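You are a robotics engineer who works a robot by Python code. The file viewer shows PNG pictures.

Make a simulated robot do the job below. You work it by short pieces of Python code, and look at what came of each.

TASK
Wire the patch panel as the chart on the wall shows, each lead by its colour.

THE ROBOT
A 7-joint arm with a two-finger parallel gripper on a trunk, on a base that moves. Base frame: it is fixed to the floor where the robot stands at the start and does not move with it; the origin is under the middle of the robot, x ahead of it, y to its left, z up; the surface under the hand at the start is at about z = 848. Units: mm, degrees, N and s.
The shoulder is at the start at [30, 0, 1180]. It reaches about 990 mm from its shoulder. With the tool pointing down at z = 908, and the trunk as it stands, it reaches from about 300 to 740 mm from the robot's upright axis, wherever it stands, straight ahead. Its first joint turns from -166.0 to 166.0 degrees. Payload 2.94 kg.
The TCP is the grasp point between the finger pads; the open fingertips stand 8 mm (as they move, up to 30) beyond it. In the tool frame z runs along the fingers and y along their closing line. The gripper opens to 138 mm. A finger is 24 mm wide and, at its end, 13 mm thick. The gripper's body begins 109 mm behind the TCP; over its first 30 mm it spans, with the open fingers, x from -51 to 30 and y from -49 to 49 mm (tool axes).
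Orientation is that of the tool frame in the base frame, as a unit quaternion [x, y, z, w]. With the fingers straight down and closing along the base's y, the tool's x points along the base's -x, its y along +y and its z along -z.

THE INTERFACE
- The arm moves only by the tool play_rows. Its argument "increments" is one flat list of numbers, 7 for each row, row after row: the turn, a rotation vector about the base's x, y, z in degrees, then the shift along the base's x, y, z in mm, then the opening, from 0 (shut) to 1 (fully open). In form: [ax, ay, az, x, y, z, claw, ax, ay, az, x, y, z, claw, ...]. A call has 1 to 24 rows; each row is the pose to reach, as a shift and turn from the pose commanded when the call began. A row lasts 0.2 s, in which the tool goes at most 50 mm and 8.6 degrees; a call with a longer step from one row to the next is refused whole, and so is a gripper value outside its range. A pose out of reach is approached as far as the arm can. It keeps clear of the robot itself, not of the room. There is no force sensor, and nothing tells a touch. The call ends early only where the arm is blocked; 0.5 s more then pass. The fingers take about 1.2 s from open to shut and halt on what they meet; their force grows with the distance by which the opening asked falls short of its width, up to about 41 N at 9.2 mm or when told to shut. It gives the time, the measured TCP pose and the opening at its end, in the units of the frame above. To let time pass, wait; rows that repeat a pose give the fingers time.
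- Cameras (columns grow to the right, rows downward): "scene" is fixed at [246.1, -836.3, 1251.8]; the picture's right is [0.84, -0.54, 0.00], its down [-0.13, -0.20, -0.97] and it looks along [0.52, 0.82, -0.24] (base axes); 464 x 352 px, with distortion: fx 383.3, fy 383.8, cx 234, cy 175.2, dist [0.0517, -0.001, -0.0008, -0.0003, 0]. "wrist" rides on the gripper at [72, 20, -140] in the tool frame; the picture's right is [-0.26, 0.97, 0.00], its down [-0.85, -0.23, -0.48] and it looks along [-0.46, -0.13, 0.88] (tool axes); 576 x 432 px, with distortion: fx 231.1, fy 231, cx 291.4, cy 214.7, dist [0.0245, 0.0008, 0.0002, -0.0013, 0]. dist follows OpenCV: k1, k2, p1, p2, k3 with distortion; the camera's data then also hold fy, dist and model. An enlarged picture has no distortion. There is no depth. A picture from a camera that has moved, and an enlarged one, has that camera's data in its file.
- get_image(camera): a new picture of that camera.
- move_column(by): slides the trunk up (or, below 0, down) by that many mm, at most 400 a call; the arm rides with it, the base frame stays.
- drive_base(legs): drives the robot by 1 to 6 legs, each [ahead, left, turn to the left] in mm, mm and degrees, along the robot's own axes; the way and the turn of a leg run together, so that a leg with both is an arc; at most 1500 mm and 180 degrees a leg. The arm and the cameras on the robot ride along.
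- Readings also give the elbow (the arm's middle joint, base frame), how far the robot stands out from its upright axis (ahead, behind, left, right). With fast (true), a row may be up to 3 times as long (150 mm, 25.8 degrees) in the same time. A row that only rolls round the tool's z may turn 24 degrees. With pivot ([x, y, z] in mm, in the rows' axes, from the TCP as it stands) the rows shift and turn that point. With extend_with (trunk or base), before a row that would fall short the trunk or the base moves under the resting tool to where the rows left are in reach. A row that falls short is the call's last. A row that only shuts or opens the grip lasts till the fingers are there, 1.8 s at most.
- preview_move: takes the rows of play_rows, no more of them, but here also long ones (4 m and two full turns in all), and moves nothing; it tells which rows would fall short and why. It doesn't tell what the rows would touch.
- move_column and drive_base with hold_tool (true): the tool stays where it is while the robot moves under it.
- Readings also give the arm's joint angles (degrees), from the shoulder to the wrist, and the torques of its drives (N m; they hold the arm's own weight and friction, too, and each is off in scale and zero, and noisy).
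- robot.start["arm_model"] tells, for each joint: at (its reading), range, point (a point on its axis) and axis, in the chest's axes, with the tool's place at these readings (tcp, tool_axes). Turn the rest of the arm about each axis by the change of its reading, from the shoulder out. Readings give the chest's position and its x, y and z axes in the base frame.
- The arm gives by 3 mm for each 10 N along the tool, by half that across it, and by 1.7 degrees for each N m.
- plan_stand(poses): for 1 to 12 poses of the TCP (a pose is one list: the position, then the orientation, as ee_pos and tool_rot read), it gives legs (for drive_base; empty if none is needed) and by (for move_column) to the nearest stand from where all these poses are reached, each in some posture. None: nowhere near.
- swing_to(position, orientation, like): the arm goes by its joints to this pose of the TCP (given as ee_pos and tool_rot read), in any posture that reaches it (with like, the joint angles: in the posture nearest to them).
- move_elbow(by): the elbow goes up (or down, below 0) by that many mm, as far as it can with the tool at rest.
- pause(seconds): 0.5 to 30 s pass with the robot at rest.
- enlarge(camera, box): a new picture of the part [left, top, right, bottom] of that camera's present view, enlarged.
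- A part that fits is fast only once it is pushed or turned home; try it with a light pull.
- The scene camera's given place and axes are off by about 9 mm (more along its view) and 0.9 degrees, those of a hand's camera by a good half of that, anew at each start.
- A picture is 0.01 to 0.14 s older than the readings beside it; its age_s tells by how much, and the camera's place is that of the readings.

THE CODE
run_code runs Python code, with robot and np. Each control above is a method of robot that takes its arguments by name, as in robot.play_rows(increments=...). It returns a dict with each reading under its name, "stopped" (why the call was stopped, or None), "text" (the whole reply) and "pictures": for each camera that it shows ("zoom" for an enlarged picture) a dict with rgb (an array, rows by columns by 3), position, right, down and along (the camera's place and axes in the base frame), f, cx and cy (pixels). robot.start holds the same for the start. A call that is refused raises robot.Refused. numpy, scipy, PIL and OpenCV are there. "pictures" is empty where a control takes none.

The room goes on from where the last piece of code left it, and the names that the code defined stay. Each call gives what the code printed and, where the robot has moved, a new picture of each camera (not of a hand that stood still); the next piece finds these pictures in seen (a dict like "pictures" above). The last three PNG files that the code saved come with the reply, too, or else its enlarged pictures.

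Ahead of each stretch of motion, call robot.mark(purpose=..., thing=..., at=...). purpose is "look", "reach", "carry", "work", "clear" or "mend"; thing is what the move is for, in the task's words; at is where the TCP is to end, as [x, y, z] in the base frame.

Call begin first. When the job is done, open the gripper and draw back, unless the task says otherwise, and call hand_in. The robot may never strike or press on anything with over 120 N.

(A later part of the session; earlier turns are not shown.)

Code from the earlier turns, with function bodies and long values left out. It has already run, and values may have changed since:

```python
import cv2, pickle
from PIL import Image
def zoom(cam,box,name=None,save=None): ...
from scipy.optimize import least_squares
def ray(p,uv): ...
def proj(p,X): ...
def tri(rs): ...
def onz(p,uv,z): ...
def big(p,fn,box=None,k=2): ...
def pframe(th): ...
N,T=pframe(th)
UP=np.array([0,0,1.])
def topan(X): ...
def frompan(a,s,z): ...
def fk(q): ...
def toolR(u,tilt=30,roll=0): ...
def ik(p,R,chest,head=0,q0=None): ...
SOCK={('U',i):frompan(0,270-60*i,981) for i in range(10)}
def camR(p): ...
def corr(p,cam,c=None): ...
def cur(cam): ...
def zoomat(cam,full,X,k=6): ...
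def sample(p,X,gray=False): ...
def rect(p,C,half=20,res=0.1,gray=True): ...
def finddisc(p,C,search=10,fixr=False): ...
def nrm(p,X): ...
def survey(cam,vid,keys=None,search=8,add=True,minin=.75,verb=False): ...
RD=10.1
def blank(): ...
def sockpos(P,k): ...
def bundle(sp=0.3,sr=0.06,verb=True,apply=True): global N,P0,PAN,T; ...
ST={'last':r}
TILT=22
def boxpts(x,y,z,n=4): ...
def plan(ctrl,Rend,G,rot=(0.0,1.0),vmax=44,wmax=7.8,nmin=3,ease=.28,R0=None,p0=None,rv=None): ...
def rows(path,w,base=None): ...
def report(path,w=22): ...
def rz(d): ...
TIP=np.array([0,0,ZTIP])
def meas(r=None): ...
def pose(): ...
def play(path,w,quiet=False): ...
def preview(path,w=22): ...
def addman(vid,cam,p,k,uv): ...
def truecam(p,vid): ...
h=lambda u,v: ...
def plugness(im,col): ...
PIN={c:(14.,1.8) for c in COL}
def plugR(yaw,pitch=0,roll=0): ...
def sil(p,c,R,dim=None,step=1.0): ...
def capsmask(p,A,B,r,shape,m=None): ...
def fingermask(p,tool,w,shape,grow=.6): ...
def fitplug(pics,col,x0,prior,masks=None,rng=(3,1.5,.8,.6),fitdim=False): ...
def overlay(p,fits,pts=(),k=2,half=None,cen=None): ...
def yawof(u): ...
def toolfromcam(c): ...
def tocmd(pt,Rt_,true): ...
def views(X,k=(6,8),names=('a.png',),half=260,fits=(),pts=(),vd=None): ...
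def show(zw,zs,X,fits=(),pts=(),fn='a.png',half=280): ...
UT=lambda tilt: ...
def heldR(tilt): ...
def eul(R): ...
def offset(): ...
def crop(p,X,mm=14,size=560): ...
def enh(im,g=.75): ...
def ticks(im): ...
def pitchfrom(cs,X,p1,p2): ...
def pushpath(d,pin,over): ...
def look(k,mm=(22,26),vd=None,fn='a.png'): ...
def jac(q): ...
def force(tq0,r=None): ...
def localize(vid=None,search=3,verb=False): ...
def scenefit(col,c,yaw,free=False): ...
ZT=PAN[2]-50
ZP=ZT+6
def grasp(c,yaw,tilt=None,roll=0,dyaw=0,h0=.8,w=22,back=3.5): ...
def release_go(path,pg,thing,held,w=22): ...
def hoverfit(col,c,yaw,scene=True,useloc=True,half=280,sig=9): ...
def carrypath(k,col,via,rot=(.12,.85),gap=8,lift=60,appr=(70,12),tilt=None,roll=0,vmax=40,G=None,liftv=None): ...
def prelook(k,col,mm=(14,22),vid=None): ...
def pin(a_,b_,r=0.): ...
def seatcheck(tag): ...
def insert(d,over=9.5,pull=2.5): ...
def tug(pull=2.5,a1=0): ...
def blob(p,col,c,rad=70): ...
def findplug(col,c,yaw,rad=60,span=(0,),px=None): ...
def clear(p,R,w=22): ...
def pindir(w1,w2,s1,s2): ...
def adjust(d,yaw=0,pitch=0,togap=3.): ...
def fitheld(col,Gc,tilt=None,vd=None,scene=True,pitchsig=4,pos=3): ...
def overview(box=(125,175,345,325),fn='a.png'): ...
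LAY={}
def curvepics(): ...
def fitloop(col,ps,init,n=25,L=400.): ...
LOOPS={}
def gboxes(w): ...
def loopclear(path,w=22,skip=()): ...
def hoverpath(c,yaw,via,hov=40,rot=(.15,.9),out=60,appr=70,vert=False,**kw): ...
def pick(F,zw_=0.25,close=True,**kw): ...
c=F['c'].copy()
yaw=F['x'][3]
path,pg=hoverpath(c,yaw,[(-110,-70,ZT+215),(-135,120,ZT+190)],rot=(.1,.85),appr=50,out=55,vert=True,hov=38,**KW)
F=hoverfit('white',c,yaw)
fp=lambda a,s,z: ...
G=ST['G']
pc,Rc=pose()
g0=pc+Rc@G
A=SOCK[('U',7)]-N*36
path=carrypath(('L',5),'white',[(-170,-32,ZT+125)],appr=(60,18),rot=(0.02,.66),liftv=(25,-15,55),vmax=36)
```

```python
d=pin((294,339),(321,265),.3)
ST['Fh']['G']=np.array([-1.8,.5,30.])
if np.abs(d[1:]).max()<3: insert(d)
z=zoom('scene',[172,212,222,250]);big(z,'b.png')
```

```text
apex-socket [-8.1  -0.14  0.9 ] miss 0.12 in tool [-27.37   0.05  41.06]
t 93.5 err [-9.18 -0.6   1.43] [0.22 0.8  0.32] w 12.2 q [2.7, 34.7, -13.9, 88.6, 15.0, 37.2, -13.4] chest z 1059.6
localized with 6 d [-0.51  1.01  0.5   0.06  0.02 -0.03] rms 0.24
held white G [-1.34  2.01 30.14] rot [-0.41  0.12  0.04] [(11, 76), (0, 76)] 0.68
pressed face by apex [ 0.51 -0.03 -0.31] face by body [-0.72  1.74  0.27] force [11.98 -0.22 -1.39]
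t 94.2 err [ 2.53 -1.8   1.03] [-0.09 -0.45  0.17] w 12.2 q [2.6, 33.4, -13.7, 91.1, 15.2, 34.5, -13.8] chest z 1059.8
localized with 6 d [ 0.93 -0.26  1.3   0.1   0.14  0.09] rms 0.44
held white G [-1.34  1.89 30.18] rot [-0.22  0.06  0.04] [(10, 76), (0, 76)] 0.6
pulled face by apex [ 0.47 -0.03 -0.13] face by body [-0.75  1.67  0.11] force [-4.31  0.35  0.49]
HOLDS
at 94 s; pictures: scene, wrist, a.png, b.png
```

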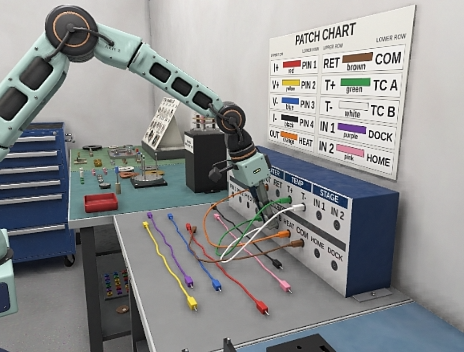

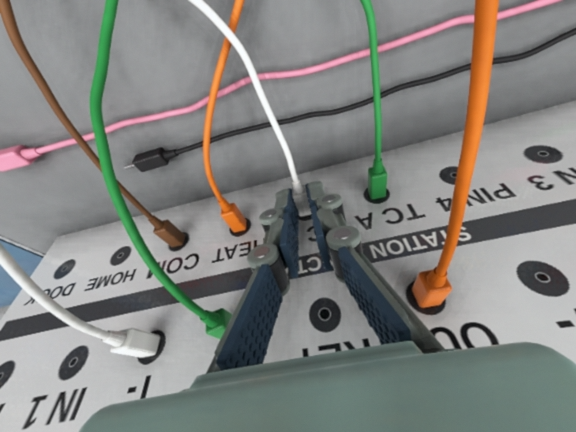

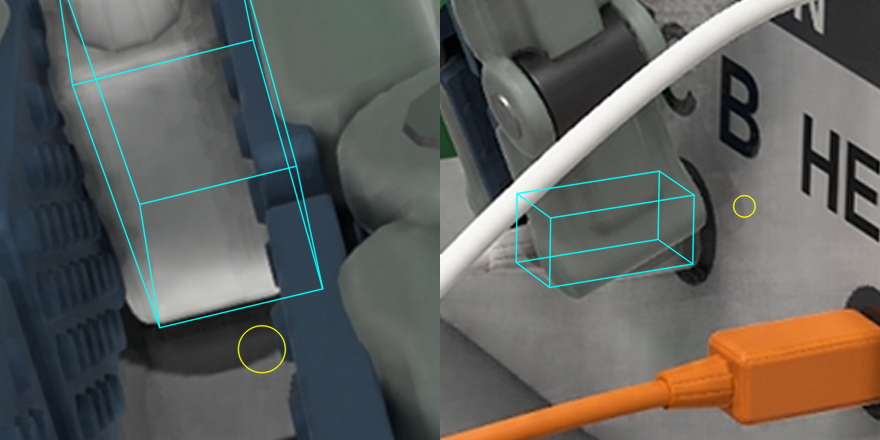

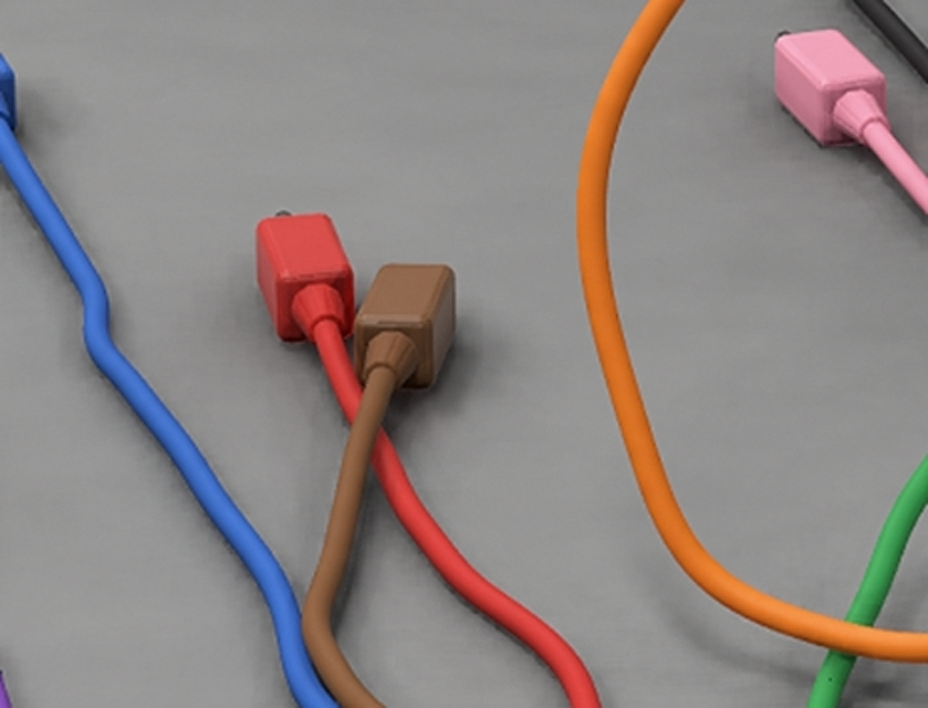

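```python
zs=corr(z,'scene');Fb=fitplug([zs],'brown',np.r_[onz(zs,h(405,325),ZP),yawof(N)+58,0,0],[9,9,.05,40,.1,.1]);Fr=fitplug([zs],'red',np.r_[onz(zs,h(305,277),ZP),yawof(N)+82,0,0],[9,9,.05,40,.1,.1])
for F in(Fb,Fr):print(topan(F['c']),F['x'][3]-yawof(N),F['rms'],F['n'])
def topview(p,c,half=60,z=None,res=.2):
    g=np.arange(-half,half,res);X=np.r_[c[:2],ZT+3 if z is None else z]+(-T)[None,None]*g[None,:,None]+(-N)[None,None]*g[:,None,None]
    return sample(p,X).astype(np.uint8),(lambda P:np.stack([(-(np.atleast_2d(P)-c)@T+half)/res,(-(np.atleast_2d(P)-c)@N+half)/res],1))
def poly(im,uv,col): cv2.polylines(im,[uv.round().astype(np.int32)],True,col,1,cv2.LINE_AA)
def drawplan(im,P,Fs,pg=None,w=20):
    for F in Fs:
        for L in([[-13,-6],[13,-6],[13,6],[-13,6]],[[-23,-3],[-13,-4],[-13,4],[-23,3]],[[13,-2],[13+PIN[F['col']][0],-2],[13+PIN[F['col']][0],2],[13,2]]):
            poly(im,P(F['c']+np.c_[np.array(L,float),np.zeros(4)]@F['R'].T),(0,255,255))
    if pg is not None:
        for sg in(-1,1): poly(im,P(np.array([[12,sg*w/2,30],[12,sg*(w/2+13),30],[-12,sg*(w/2+13),30],[-12,sg*w/2,30]])@pg[1].T+pg[0]),(255,0,255))
im,P=topview(zs,Fb['c']);drawplan(im,P,[Fb,Fr],grasp(Fb['c'],Fb['x'][3]),18);Image.fromarray(im).save('a.png')
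for uv in[(350,395),(385,460),(430,535),(520,615)]: print('red cable',topan(onz(zs,h(*uv),ZT+2)))
```

```text
[-175.59  126.92  855.56] 64.28360623289906 0.40450630908068036 [(51, 76)]
[-183.85  152.9   855.56] 82.85071945044572 0.2553772109675679 [(68, 76)]
red cable [-187.83  113.85  851.56]
red cable [-189.94   87.92  851.56]
red cable [-191.65   59.2   851.56]
red cable [-188.03   28.    851.56]
at 94 s; pictures: a.png
```

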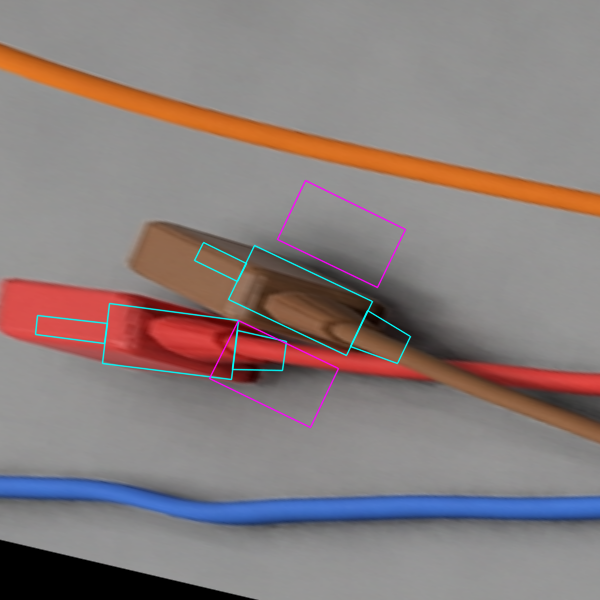

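```python
ps=curvepics()
for col in('green','orange'):
    LOOPS[col]=fitloop(col,ps,[tuple(topan(x)-[0,0,ZT]) for x in LOOPS[col][4:-4:3]])
    print(col,[(topan(x)-[0,0,ZT]).round().astype(int).tolist() for x in LOOPS[col][6:-6]])
LOOPS['white']=np.array([frompan(a,s,z+ZT) for a,s,z in[(-36,-30,50),(-80,-35,48),(-125,-50,42),(-160,-80,28),(-178,-115,14),(-170,-145,30),(-140,-160,72),(-100,-160,112),(-36,-150,135)]])
c=Fb['c'].copy();yaw=Fb['x'][3];KW=dict(w=19)
pc,Rc=pose()
path,pg=hoverpath(c,yaw,[(-85,-25,ZT+205),(-190,70,ZT+200)],rot=(.25,.85),appr=60,out=90,vert=True,hov=38,**KW)
loopclear([grasp(c-Fb['R'][:,1]*16,yaw)],14);blank()
```

```text
localized with 6 d [ 0.93 -0.25  1.31  0.1   0.14  0.09] rms 0.44
green [[-128, 22, 17], [-140, 13, 10], [-149, 2, 3], [-158, -12, 0], [-165, -26, 2], [-170, -40, 9], [-171, -51, 20], [-169, -58, 34], [-163, -62, 50], [-154, -67, 63], [-144, -73, 74], [-133, -81, 84], [-121, -89, 92]]
orange [[-118, -47, 20], [-130, -36, 15], [-143, -27, 13], [-156, -17, 13], [-168, -8, 19], [-177, 1, 29], [-181, 8, 42], [-182, 15, 57], [-178, 20, 71], [-171, 24, 85], [-160, 26, 97], [-147, 27, 106], [-132, 27, 113]]
15 rows; clearance (panel,table): {'body': [25.0, 161.0], 'wrist': [88.0, 221.0], 'cam': [140.0, 157.0], 'fing': [10.0, 38.0]}
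[[-21.0, -28.0, 57.0], [-33.0, -28.0, 86.0], [-49.0, -27.0, 124.0], [-69.0, -22.0, 160.0], [-92.0, -11.0, 184.0], [-113.0, 3.0, 195.0], [-131.0, 20.0, 197.0], [-148.0, 37.0, 195.0], [-161.0, 55.0, 186.0], [-171.0, 73.0, 173.0], [-176.0, 91.0, 153.0], [-178.0, 109.0, 123.0], [-177.0, 122.0, 84.0], [-176.0, 127.0, 53.0], [-176.0, 127.0, 43.0]]
loops {'green': (36, 0, 'fing'), 'orange': (26, 0, 'fing'), 'white': (68, 0, 'tip')}
loops {'green': (70, 0, 'fing'), 'orange': (25, 0, 'body'), 'white': (121, 0, 'body')}
loops {'green': (59, 0, 'fing'), 'orange': (17, 0, 'body'), 'white': (111, 0, 'body')}
at 94 s; pictures: n.png
```

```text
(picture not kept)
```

```python
r=release_go(path,pg,'brown lead','white lead',w=19)
F=hoverfit('brown',c,yaw,half=340)
```

```text
t 98.5 err [-1.54 -1.7   1.83] [0.09 0.01 0.28] w 18.5 q [5.9, 20.5, -0.2, 112.0, 30.3, 40.5, -82.8] chest z 1059.6
localized with 4 d [ 0.51  2.28 -0.71 -0.08  0.02  0.13] rms 0.2
brown wrist [-175.66  127.06  855.56] yaw 65.2 [(65, 76)] 0.22 free z 0.2
  both [-175.58  127.16  855.46] [(65, 76), (55, 76)] 0.35
  tool-cmd [-2.07 -1.34  1.15] [0.14 0.06 0.38]
at 98 s; pictures: scene, wrist, a.png
```

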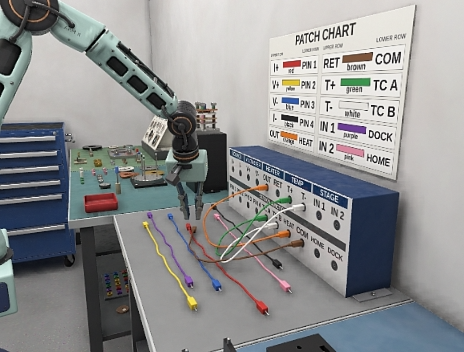

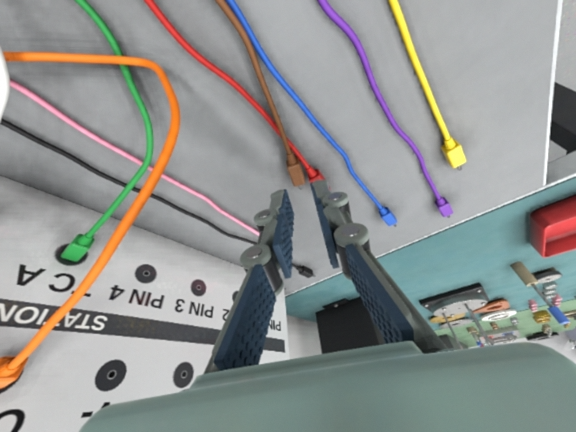

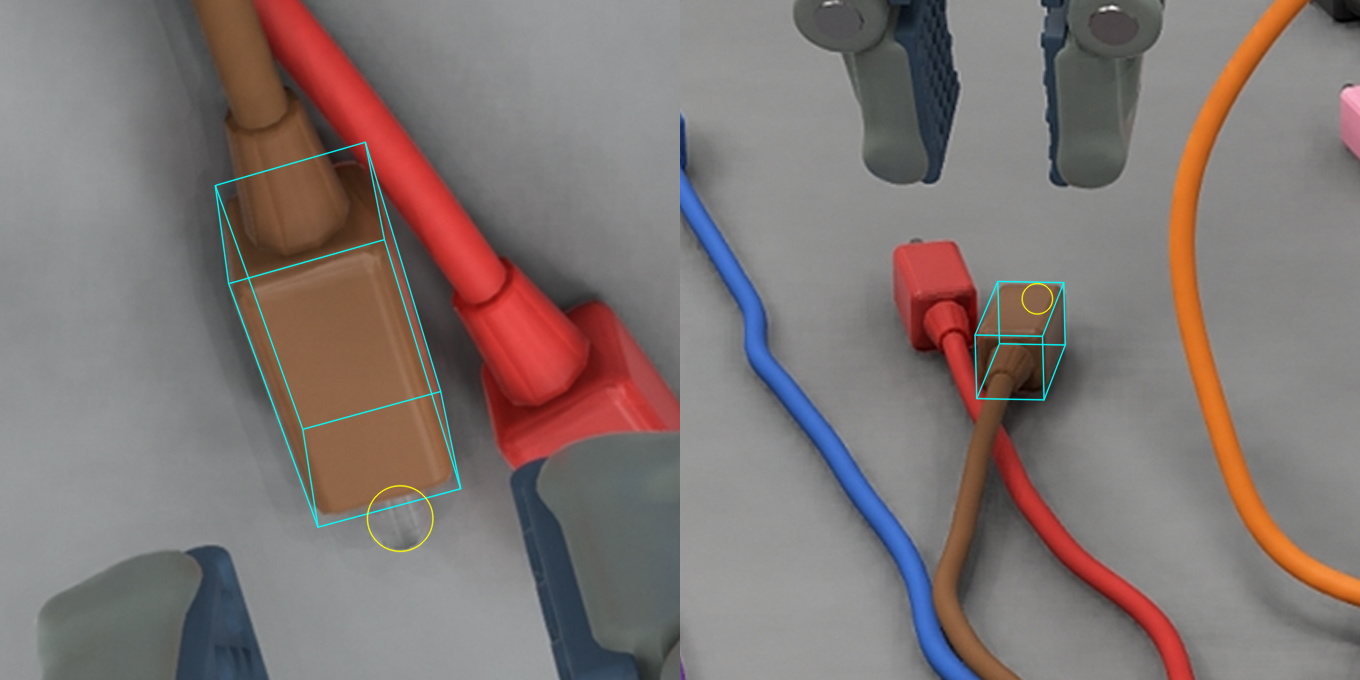

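```python
tl=F['tool'];pg,Rg=grasp(F['c'],F['x'][3],h0=6.8);pcg,Rcg=tocmd(pg,Rg,tl);tip=pcg+Rcg@TIP;l=F['R'][:,1]
p1=plan([tip+UP*15,tip],Rcg,TIP,vmax=20,rot=(0,.6))
p2=[(pcg-l*1.5,Rcg),(pcg-l*7,Rcg),(pcg-l*14,Rcg),(pcg-l*18.5-UP*2,Rcg),(pcg-l*19-UP*6.1,Rcg)]
r=play(p1+p2,[19]*len(p1)+[14.5]*len(p2))
c2=F['c']-l*18;ST['G']=np.array([-1.8,0,30.])
F2=hoverfit('brown',c2,F['x'][3],half=340,sig=4);tl=F2['tool'];print(tl[1].T@(F2['c']-tl[0]))
```

```text
t 100.6 err [ 0.07 -1.69  1.87] [-0.03 -0.12  0.2 ] w 14.7 q [8.1, 26.8, 1.0, 109.7, 32.1, 37.2, -87.0] chest z 1059.6
localized with 2 d [ 0.13  1.58 -0.21  0.03  0.01  0.02] rms 0.21
brown wrist [-156.31  119.03  855.56] yaw 57.2 [(45, 76)] 0.33 free z -1.4
  both [-156.53  118.72  855.85] [(45, 76), (25, 76)] 0.44
  tool-cmd [-0.35 -1.97  2.06] [ 0.07 -0.05  0.22]
[-1.8  -0.14 30.84]
at 101 s; pictures: scene, wrist, a.png
```

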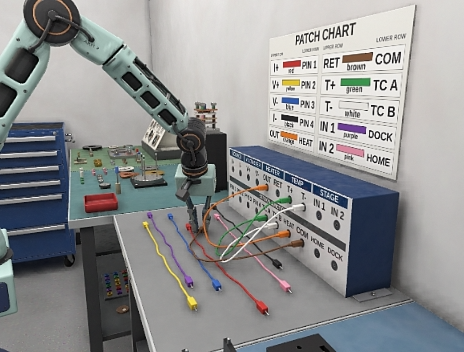

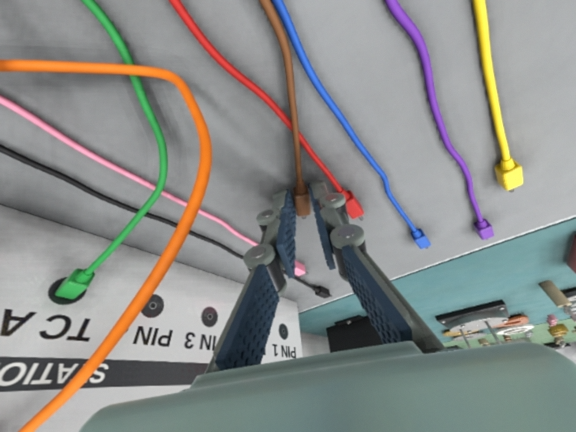

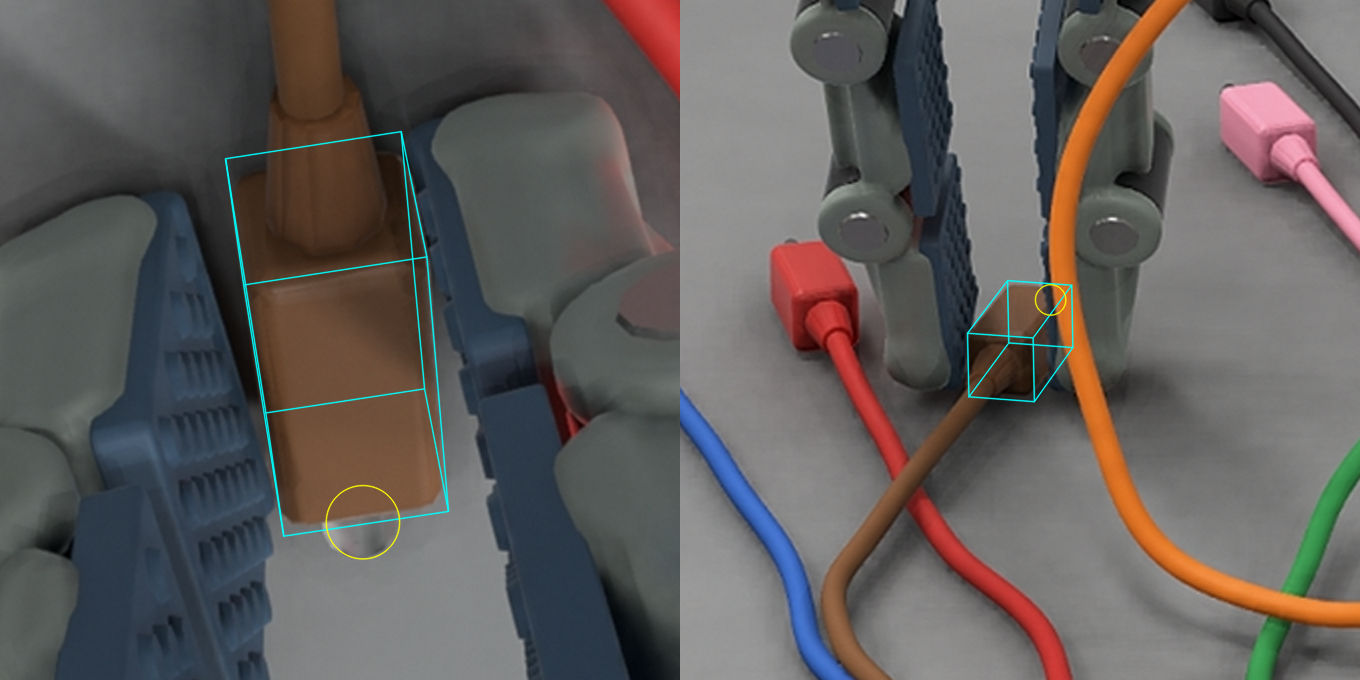

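```python
pg,Rg=grasp(F2['c'],F2['x'][3]+1.);pcg,Rcg=tocmd(pg,Rg,tl);ST['G']=Rg.T@(F2['c']-pg)
r=play([(pcg,Rcg),(pcg,Rcg)],[14.5,0])
OFFI=np.array([-1.,-1.5,.8])
path=carrypath(('U',5),'brown',[(-215,75,ZT+120),(-190,-25,ZT+160)],appr=(65,5),rot=(.12,.75),liftv=(-8,0,50),vmax=36);loopclear(path,12)
robot.mark(purpose='carry',thing='brown lead to RET',at=path[-1][0].tolist())
if 11<ST['last']['width']<14.5:
    r=play(path,0);prelook(('U',5),'brown',vid='w12')
overview((130,165,330,315),'b.png')
```

```text
t 101.5 err [ 0.59 -0.93  2.08] [-0.1  -0.06 -0.09] w 12.1 q [6.1, 25.4, -0.2, 112.1, 33.2, 33.7, -80.9] chest z 1059.6
14 rows; clearance (panel,table): {'body': [88.0, 130.0], 'wrist': [143.0, 190.0], 'cam': [162.0, 126.0], 'fing': [20.0, 7.0]}
[[-158.0, 121.0, 13.0], [-165.0, 117.0, 38.0], [-177.0, 106.0, 68.0], [-190.0, 88.0, 92.0], [-198.0, 70.0, 110.0], [-201.0, 49.0, 125.0], [-198.0, 28.0, 136.0], [-188.0, 7.0, 145.0], [-166.0, -12.0, 148.0], [-134.0, -22.0, 146.0], [-99.0, -27.0, 142.0], [-64.0, -28.0, 137.0], [-38.0, -28.0, 135.0], [-30.0, -28.0, 134.0]]
loops {'green': (39, 13, 'fing'), 'orange': (26, 0, 'body'), 'white': (77, 13, 'tip')}
t 104.8 err [-0.38 -1.31 -0.57] [-0.02 -0.1  -0.05] w 12.1 q [2.4, 25.7, -13.9, 88.3, 10.7, 44.8, -10.1] chest z 1060.0
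localized with 9 d [-0.98  0.75 -0.06  0.12  0.05 -0.02] rms 0.5
held brown G [-2.5   0.56 30.46] rot [ 0.08  0.06 -0.07] [(21, 76), (4, 76)] 0.23
apex by body fit [-7.13 -0.25 -0.26] px [[293. 335.]] [[336. 278.]]
tool-cmd [-0.65 -2.46  0.59] [ 0.06 -0.27  0.1 ]
at 105 s; pictures: scene, wrist, a.png, b.png
```

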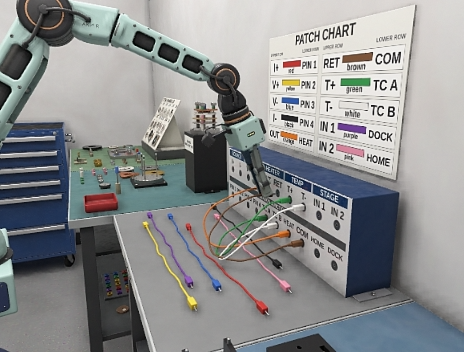

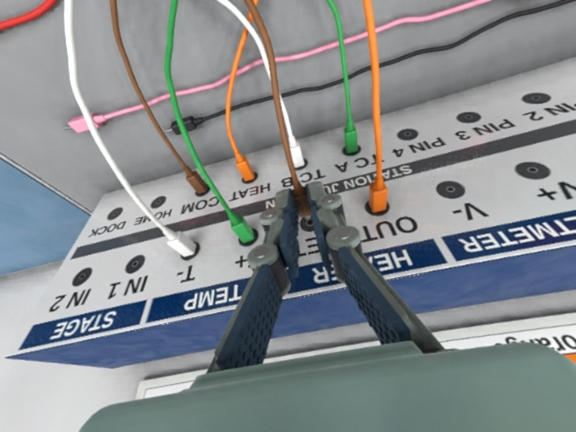

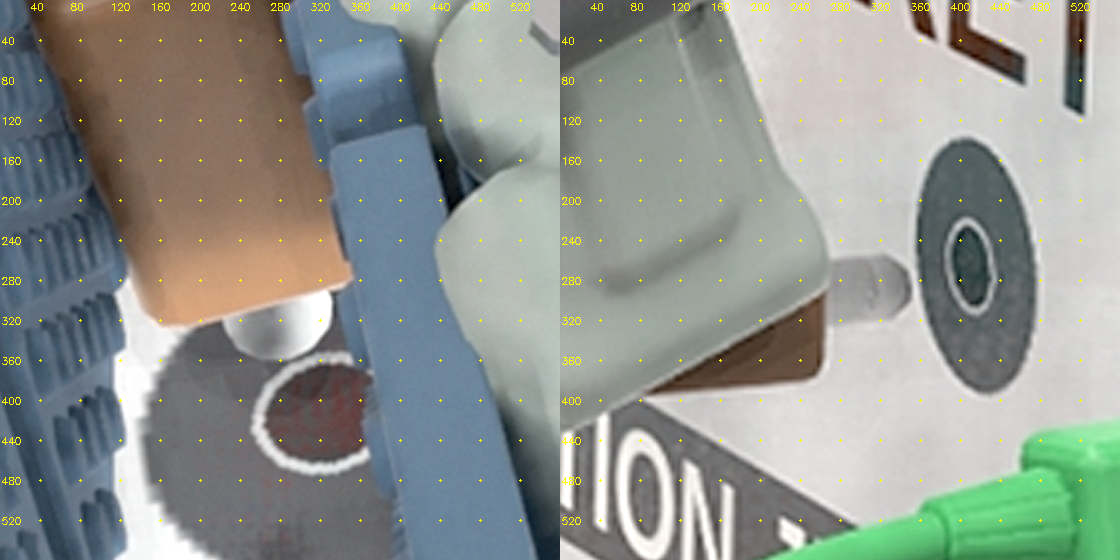

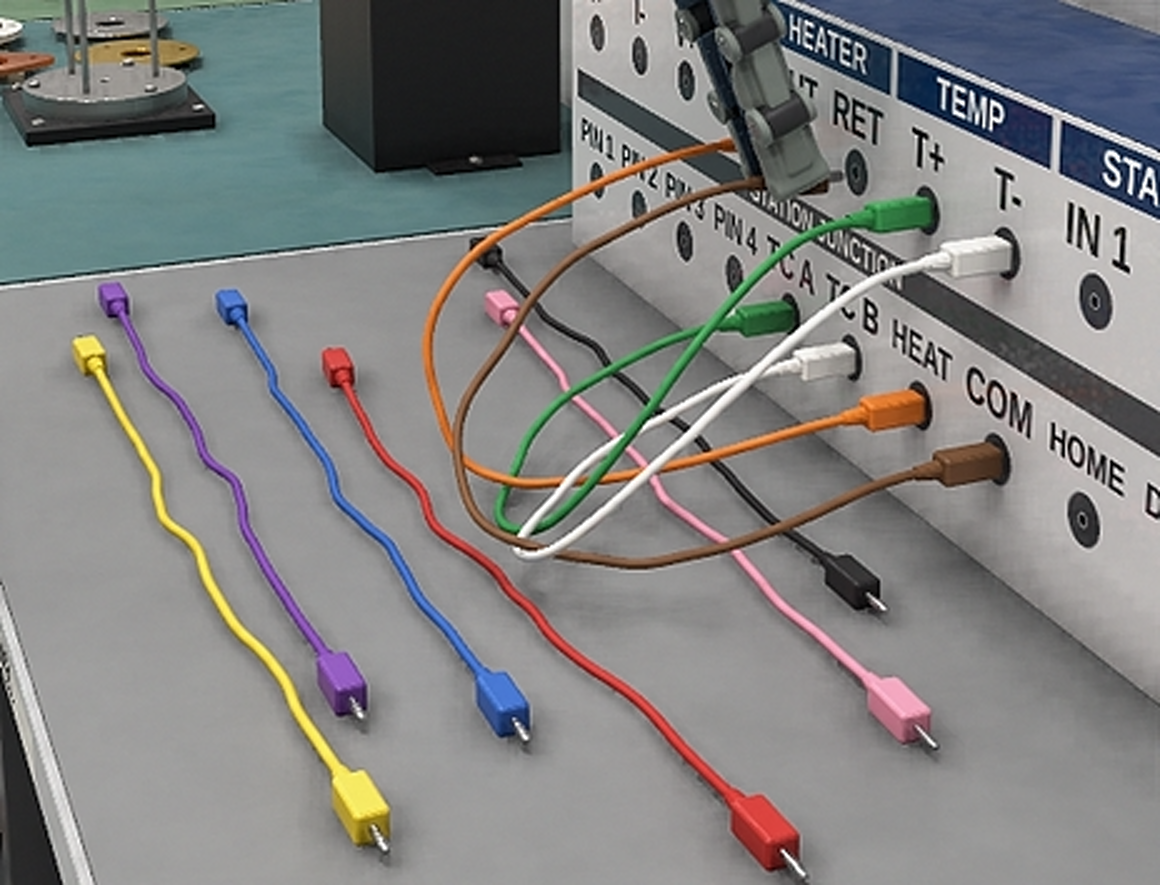

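```python
d=pin((277,306),(316,287),2.7)
if np.abs(d[1:]).max()<3: insert(d)
ps=curvepics()
LOOPS['brown']=fitloop('brown',ps,[(-110,-148,25),(-160,-125,10),(-185,-70,40),(-165,-40,90),(-110,-32,120)])
for col in('green','orange'): LOOPS[col]=fitloop(col,ps,[tuple(topan(x)-[0,0,ZT]) for x in LOOPS[col][4:-4:3]])
def drawloops(ps,fn='b.png'):
    ims=[]
    for p in ps:
        im=p['rgb'].copy()
        for X in LOOPS.values():
            for uv in proj(p,X): cv2.circle(im,tuple(np.clip(uv,-999,999).astype(int)),2,(255,0,255),-1)
        ims.append(cv2.resize(im,(576,435)))
    Image.fromarray(np.concatenate(ims,1)).save(fn)
drawloops(ps)
for col in('brown',):print(col,[(topan(x)-[0,0,ZT]).round().astype(int).tolist() for x in LOOPS[col]])
for uv in[(70,0),(72,80),(100,150),(150,220)]:
    o,dd=ray(truecam(cur('wrist'),np.zeros(6)),uv);print([ (topan(o+dd*t)-[0,0,ZT]).round().tolist() for t in(170,200,230)])
```

```text
apex-socket [-6.43 -0.63 -0.72] miss 0.0 in tool [-23.38   0.21  39.36]
t 106.0 err [-9.43  0.03  0.51] [0.19 1.28 0.08] w 12.1 q [2.9, 29.6, -13.8, 81.9, 10.8, 48.9, -9.6] chest z 1059.5
localized with 9 d [-0.39  0.32  0.01 -0.04  0.   -0.15] rms 0.44
held brown G [-2.81  0.55 30.39] rot [ 0.21  0.   -0.08] [(22, 76), (4, 76)] 0.25
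pressed face by apex [-0.19  0.22 -0.26] face by body [-0.11  0.58  0.53] force [11.17  0.82  2.81]
t 106.6 err [ 1.39 -1.47  0.51] [-0.16 -0.22  0.03] w 12.1 q [2.6, 27.9, -13.8, 84.8, 10.7, 45.9, -9.6] chest z 1058.9
localized with 9 d [0.64 0.9  0.08 0.05 0.   0.  ] rms 0.55
held brown G [-2.76  0.54 30.4 ] rot [ 0.16  0.   -0.06] [(23, 76), (3, 76)] 0.16
pulled face by apex [-0.18  0.26 -0.13] face by body [-0.16  0.62  0.39] force [-4.27  1.46  3.93]
HOLDS
localized with 9 d [0.63 0.9  0.07 0.05 0.   0.  ] rms 0.55
brown [[-36, -150, 50], [-52, -150, 48], [-69, -150, 45], [-85, -150, 40], [-100, -148, 35], [-116, -145, 31], [-131, -139, 27], [-145, -132, 24], [-159, -123, 22], [-170, -111, 23], [-179, -98, 26], [-185, -83, 30], [-185, -69, 37], [-181, -56, 45], [-174, -45, 55], [-164, -36, 65], [-152, -30, 76], [-140, -26, 87], [-128, -24, 98], [-115, -23, 108], [-100, -24, 117], [-85, -26, 124], [-69, -28, 129], [-53, -29, 133], [-36, -30, 135]]
[[-154.0, -102.0, 115.0], [-154.0, -116.0, 89.0], [-154.0, -131.0, 63.0]]
[[-131.0, -119.0, 128.0], [-127.0, -137.0, 105.0], [-123.0, -156.0, 81.0]]
[[-103.0, -127.0, 143.0], [-94.0, -146.0, 122.0], [-85.0, -165.0, 101.0]]
[[-63.0, -122.0, 164.0], [-47.0, -140.0, 147.0], [-31.0, -159.0, 129.0]]
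at 107 s; pictures: scene, wrist, a.png, b.png
```

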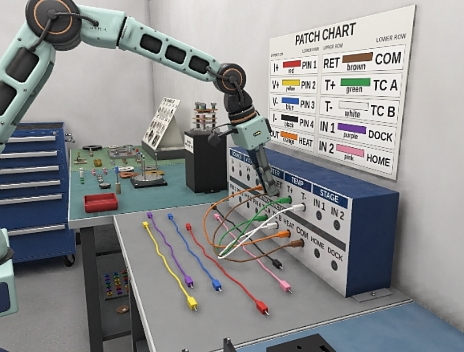

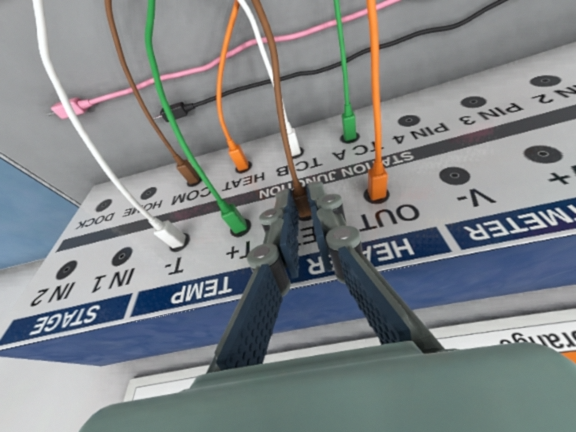

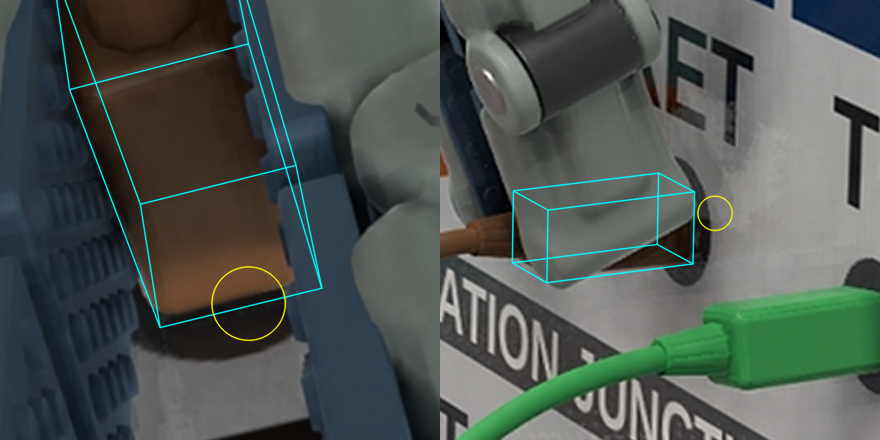

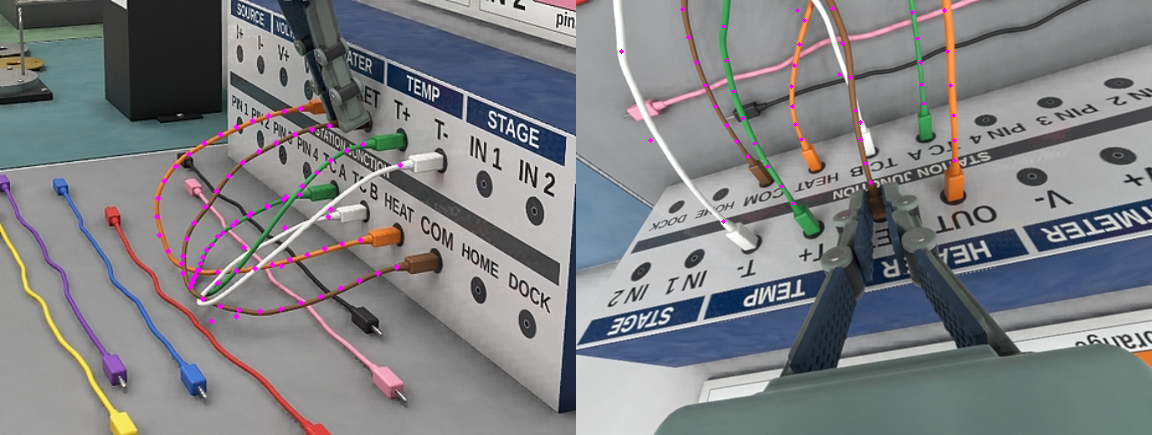

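```python
LOOPS['white']=np.array([frompan(a,s,z+ZT) for a,s,z in[(-36,-30,50),(-80,-35,47),(-125,-48,38),(-160,-68,22),(-178,-98,22),(-168,-125,48),(-140,-147,76),(-90,-156,115),(-36,-150,135)]])
F,zs=findplug('pink',LAY[('pink','R')]['c'],yawof(-T),rad=25);c=F['c'].copy();yaw=F['x'][3];KW=dict(w=22)
path,pg=hoverpath(c,yaw,[(-100,-110,ZT+205),(-105,-240,ZT+195)],rot=(.12,.75),appr=50,out=55,vert=True,hov=38,**KW)
r=release_go(path,pg,'pink lead','brown lead',w=22)
F=hoverfit('pink',c,yaw)
```

```text
pink [ -91.1  -237.09  855.56] yaw to N -91.1 0.37 [(64, 76)]
17 rows; clearance (panel,table): {'body': [41.0, 161.0], 'wrist': [48.0, 221.0], 'cam': [55.0, 157.0], 'fing': [11.0, 38.0]}
[[-22.0, -28.0, 144.0], [-39.0, -38.0, 171.0], [-57.0, -58.0, 187.0], [-69.0, -76.0, 193.0], [-78.0, -93.0, 196.0], [-85.0, -109.0, 198.0], [-90.0, -125.0, 199.0], [-95.0, -141.0, 199.0], [-98.0, -157.0, 198.0], [-100.0, -174.0, 196.0], [-102.0, -191.0, 191.0], [-101.0, -208.0, 181.0], [-100.0, -222.0, 162.0], [-96.0, -231.0, 130.0], [-92.0, -234.0, 86.0], [-91.0, -234.0, 54.0], [-91.0, -234.0, 43.0]]
loops {'green': (26, 14, 'cam'), 'orange': (78, 0, 'tip'), 'white': (24, 14, 'fing'), 'brown': (49, 0, 'tip')}
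loops {'green': (-5, 0, 'cam'), 'orange': (69, 0, 'cam'), 'white': (-5, 0, 'body'), 'brown': (40, 0, 'cam')}
t 111.3 err [-0.42 -1.05  0.53] [ 0.03 -0.23 -0.1 ] w 21.8 q [-0.6, 45.9, -36.4, 77.5, 4.8, 56.9, 73.5] chest z 1059.5
localized with 3 d [-1.25  1.27  0.14  0.04 -0.05 -0.  ] rms 0.24
pink wrist [ -91.16 -237.45  855.56] yaw -90.9 [(64, 76)] 0.36 free z 0.7
  both [ -91.16 -237.34  855.65] [(65, 76), (63, 76)] 0.35
  tool-cmd [-1.16 -1.83  1.54] [-0.06 -0.21  0.06]
at 111 s; pictures: scene, wrist, a.png
```

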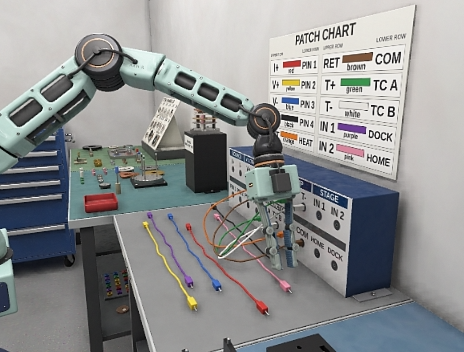

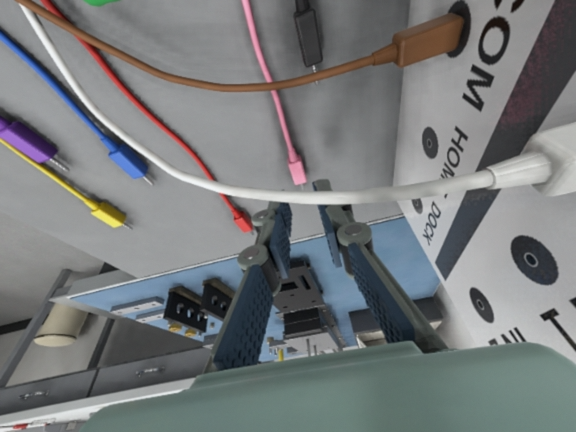

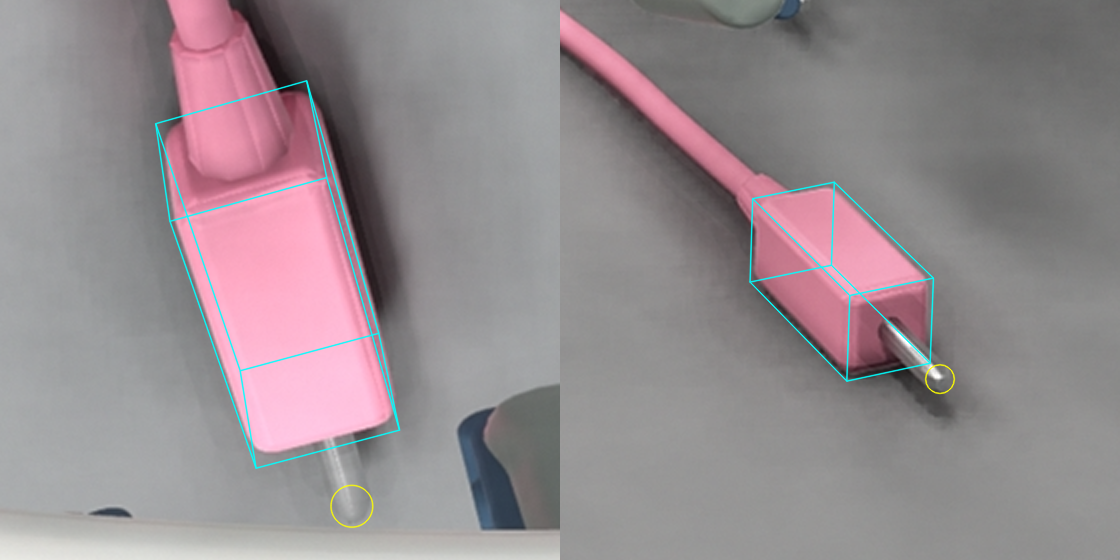

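```python
pick(F,zw_=.7,w=22)
OFFI=np.array([-.8,-2.,1.3])
path=carrypath(('L',8),'pink',[(-95,-218,ZT+62)],appr=(45,4),rot=(.2,.85),liftv=(0,0,50));loopclear(path,12)
robot.mark(purpose='carry',thing='pink lead to HOME',at=path[-1][0].tolist())
if 11<ST['last']['width']<14.5:
    r=play(path,0);prelook(('L',8),'pink',vid='w13')
```

```text
4 rows; clearance (panel,table): {'body': [40.0, 122.0], 'wrist': [43.0, 182.0], 'cam': [55.0, 118.0], 'fing': [54.0, -1.0]}
dz -0.31 G [-1.77 -0.   29.96]
t 113.0 err [-1.3  -1.96  0.96] [ 0.18  0.05 -0.18] w 12.0 q [0.2, 49.2, -35.3, 78.3, 5.8, 53.7, 73.9] chest z 1059.5
15 rows; clearance (panel,table): {'body': [40.0, 132.0], 'wrist': [44.0, 192.0], 'cam': [55.0, 128.0], 'fing': [25.0, 9.0]}
[[-90.0, -235.0, 15.0], [-91.0, -234.0, 33.0], [-91.0, -233.0, 41.0], [-91.0, -231.0, 48.0], [-91.0, -229.0, 53.0], [-91.0, -225.0, 57.0], [-90.0, -220.0, 58.0], [-87.0, -216.0, 57.0], [-83.0, -213.0, 56.0], [-78.0, -211.0, 55.0], [-72.0, -210.0, 53.0], [-66.0, -209.0, 52.0], [-58.0, -209.0, 51.0], [-44.0, -208.0, 50.0], [-35.0, -208.0, 49.0]]
loops {'green': (0, 0, 'cam'), 'orange': (78, 0, 'cam'), 'white': (-3, 0, 'body'), 'brown': (34, 14, 'fing')}
t 116.5 err [-1.23 -2.89 -0.17] [-0.22 -0.08 -0.21] w 12.0 q [34.7, 35.6, 4.7, 86.2, 8.3, 37.9, -27.0] chest z 1059.5
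localized with 2 d [-0.06 -0.09  0.8   0.1  -0.04 -0.01] rms 0.25
held pink G [-0.78  0.41 30.17] rot [ 0.12  0.55 -0.03] [(17, 76), (5, 76)] 0.27
apex by body fit [-9.32 -0.2   0.01] px [[287. 312.]] [[311. 275.]]
tool-cmd [-0.88 -2.6   1.55] [ 0.05 -0.14 -0.15]
at 117 s; pictures: scene, wrist, a.png
```

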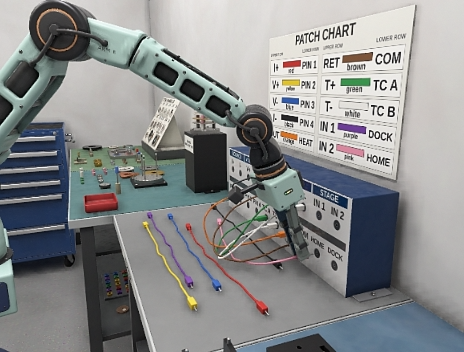

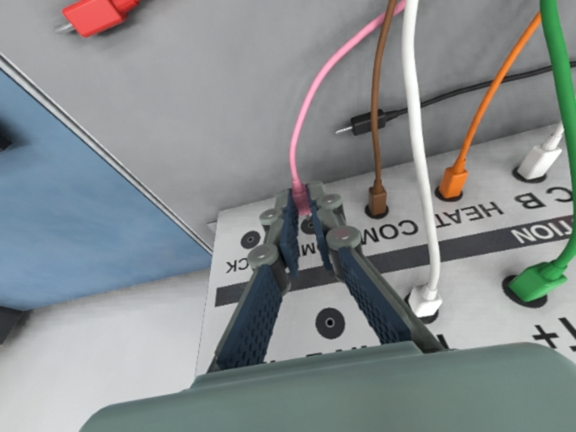

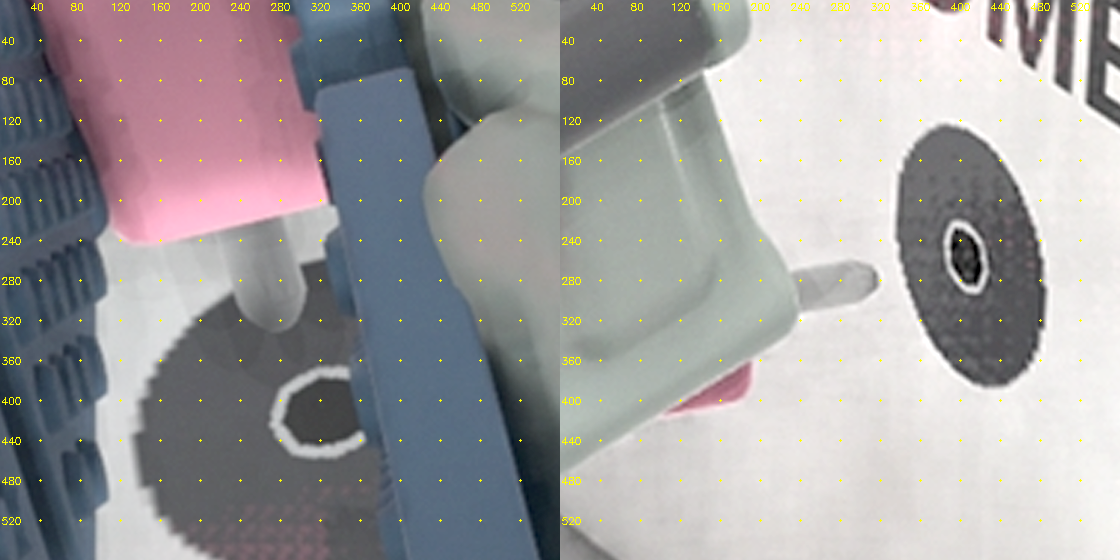

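```python
def localize(vid=None,search=3,verb=False):
    full=cur('wrist');fc=corr(full,'wrist');H,W=full['rgb'].shape[:2];ob=[]
    for k,X in SOCK.items():
        if (X-fc['position'])@fc['along']<30 or np.abs(nrm(fc,X)).max()>1.3: continue
        uv=proj(fc,X)[0];v=X-fc['position']
        if not(8<uv[0]<W-8 and 8<uv[1]<385) or (v@N)/np.linalg.norm(v)<.2: continue
        zc=corr(zoomat('wrist',full,X),'wrist');d=finddisc(zc,X,search,fixr=False)
        if d is None: continue
        good=d['inl']>=.42 and abs(d['r']-RD)<.35 and np.linalg.norm(d['c']-X)<7
        if verb: print(k,topan(d['c'])-topan(X),round(d['r'],2),round(d['inl'],2),good)
        if good: ob.append((vid,'wrist',{a:full[a] for a in('position','right','down','along')},k,nrm(zc,d['c']),1. if d['inl']>.8 else .5))
    if not ob: print('no sockets');return np.zeros(6)
    wt=np.array([o[5] for o in ob])[:,None]
    def f(d):
        c=truecam(ob[0][2],d);R=camR(c);C=(np.array([SOCK[o[3]] for o in ob])-c['position'])@R
        e=(C[:,:2]/C[:,2:]-np.array([o[4] for o in ob]))*C[:,2:]*wt
        return np.r_[(e/(.06+C[:,2:]*.00015)).ravel(),d[:3]/1.,d[3:]/.12]
    s=least_squares(f,np.zeros(6),loss='soft_l1',f_scale=1.5);s=least_squares(f,s.x,loss='cauchy',f_scale=2)
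    print('localized with',len(ob),'d',s.x,'rms',np.sqrt(np.mean(s.fun[:-6]**2)).round(2));return s.x
localize(verb=True)
d=pin((276,324),(316,280),.3)
if np.abs(d[1:]).max()<3: insert(d)
overview((120,165,350,325),'b.png')
```

```text
('U', 6) [ 0.   -0.23 -1.  ] 10.11 0.74 True
('U', 7) [-0.   -0.07 -0.92] 10.07 0.42 True
('U', 8) [-0.    0.19 -0.89] 10.17 0.98 True
('U', 9) [-0.    1.55  0.03] 9.65 0.18 False
('L', 5) [ 0.   -0.21 -0.95] 10.19 0.71 True
('L', 6) [ 0.   -0.3  -0.87] 10.2 0.69 True
('L', 7) [ 0.   -0.14 -0.85] 10.2 0.71 True
('L', 8) [-0.    0.09 -0.83] 10.29 0.49 True
('L', 9) [ 0.   -0.03 -0.79] 10.2 1.0 True
localized with 8 d [-0.41 -0.17  0.72  0.05 -0.09  0.04] rms 0.44
apex-socket [-8.8  -0.87  0.09] miss 0.24 in tool [-25.96  -0.2   39.97]
t 118.2 err [-9.69 -1.68  1.52] [ 0.32  0.68 -0.24] w 12.0 q [32.8, 39.8, 3.7, 78.6, 7.2, 42.1, -24.9] chest z 1060.2
localized with 6 d [ 0.02  0.48  0.26  0.01 -0.11  0.02] rms 0.49
held pink G [-1.03  0.44 30.03] rot [ 0.05  1.01 -0.03] [(17, 76), (4, 76)] 0.31
pressed face by apex [ 0.23 -0.26 -0.11] face by body [0.4  0.4  0.17] force [12.1   0.65 -1.22]
t 118.8 err [ 2.63 -2.69  0.62] [-0.22 -0.33 -0.32] w 12.0 q [33.2, 38.4, 4.1, 81.3, 7.7, 39.4, -25.5] chest z 1059.0
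localized with 6 d [-0.29 -1.28  0.49  0.04 -0.07  0.06] rms 0.46
held pink G [-1.03  0.46 29.98] rot [ 0.06  0.63 -0.04] [(19, 76), (4, 76)] 0.27
pulled face by apex [ 0.16 -0.28  0.1 ] face by body [0.3  0.45 0.05] force [-2.88  1.43  0.69]
HOLDS
at 119 s; pictures: scene, wrist, a.png, b.png
```

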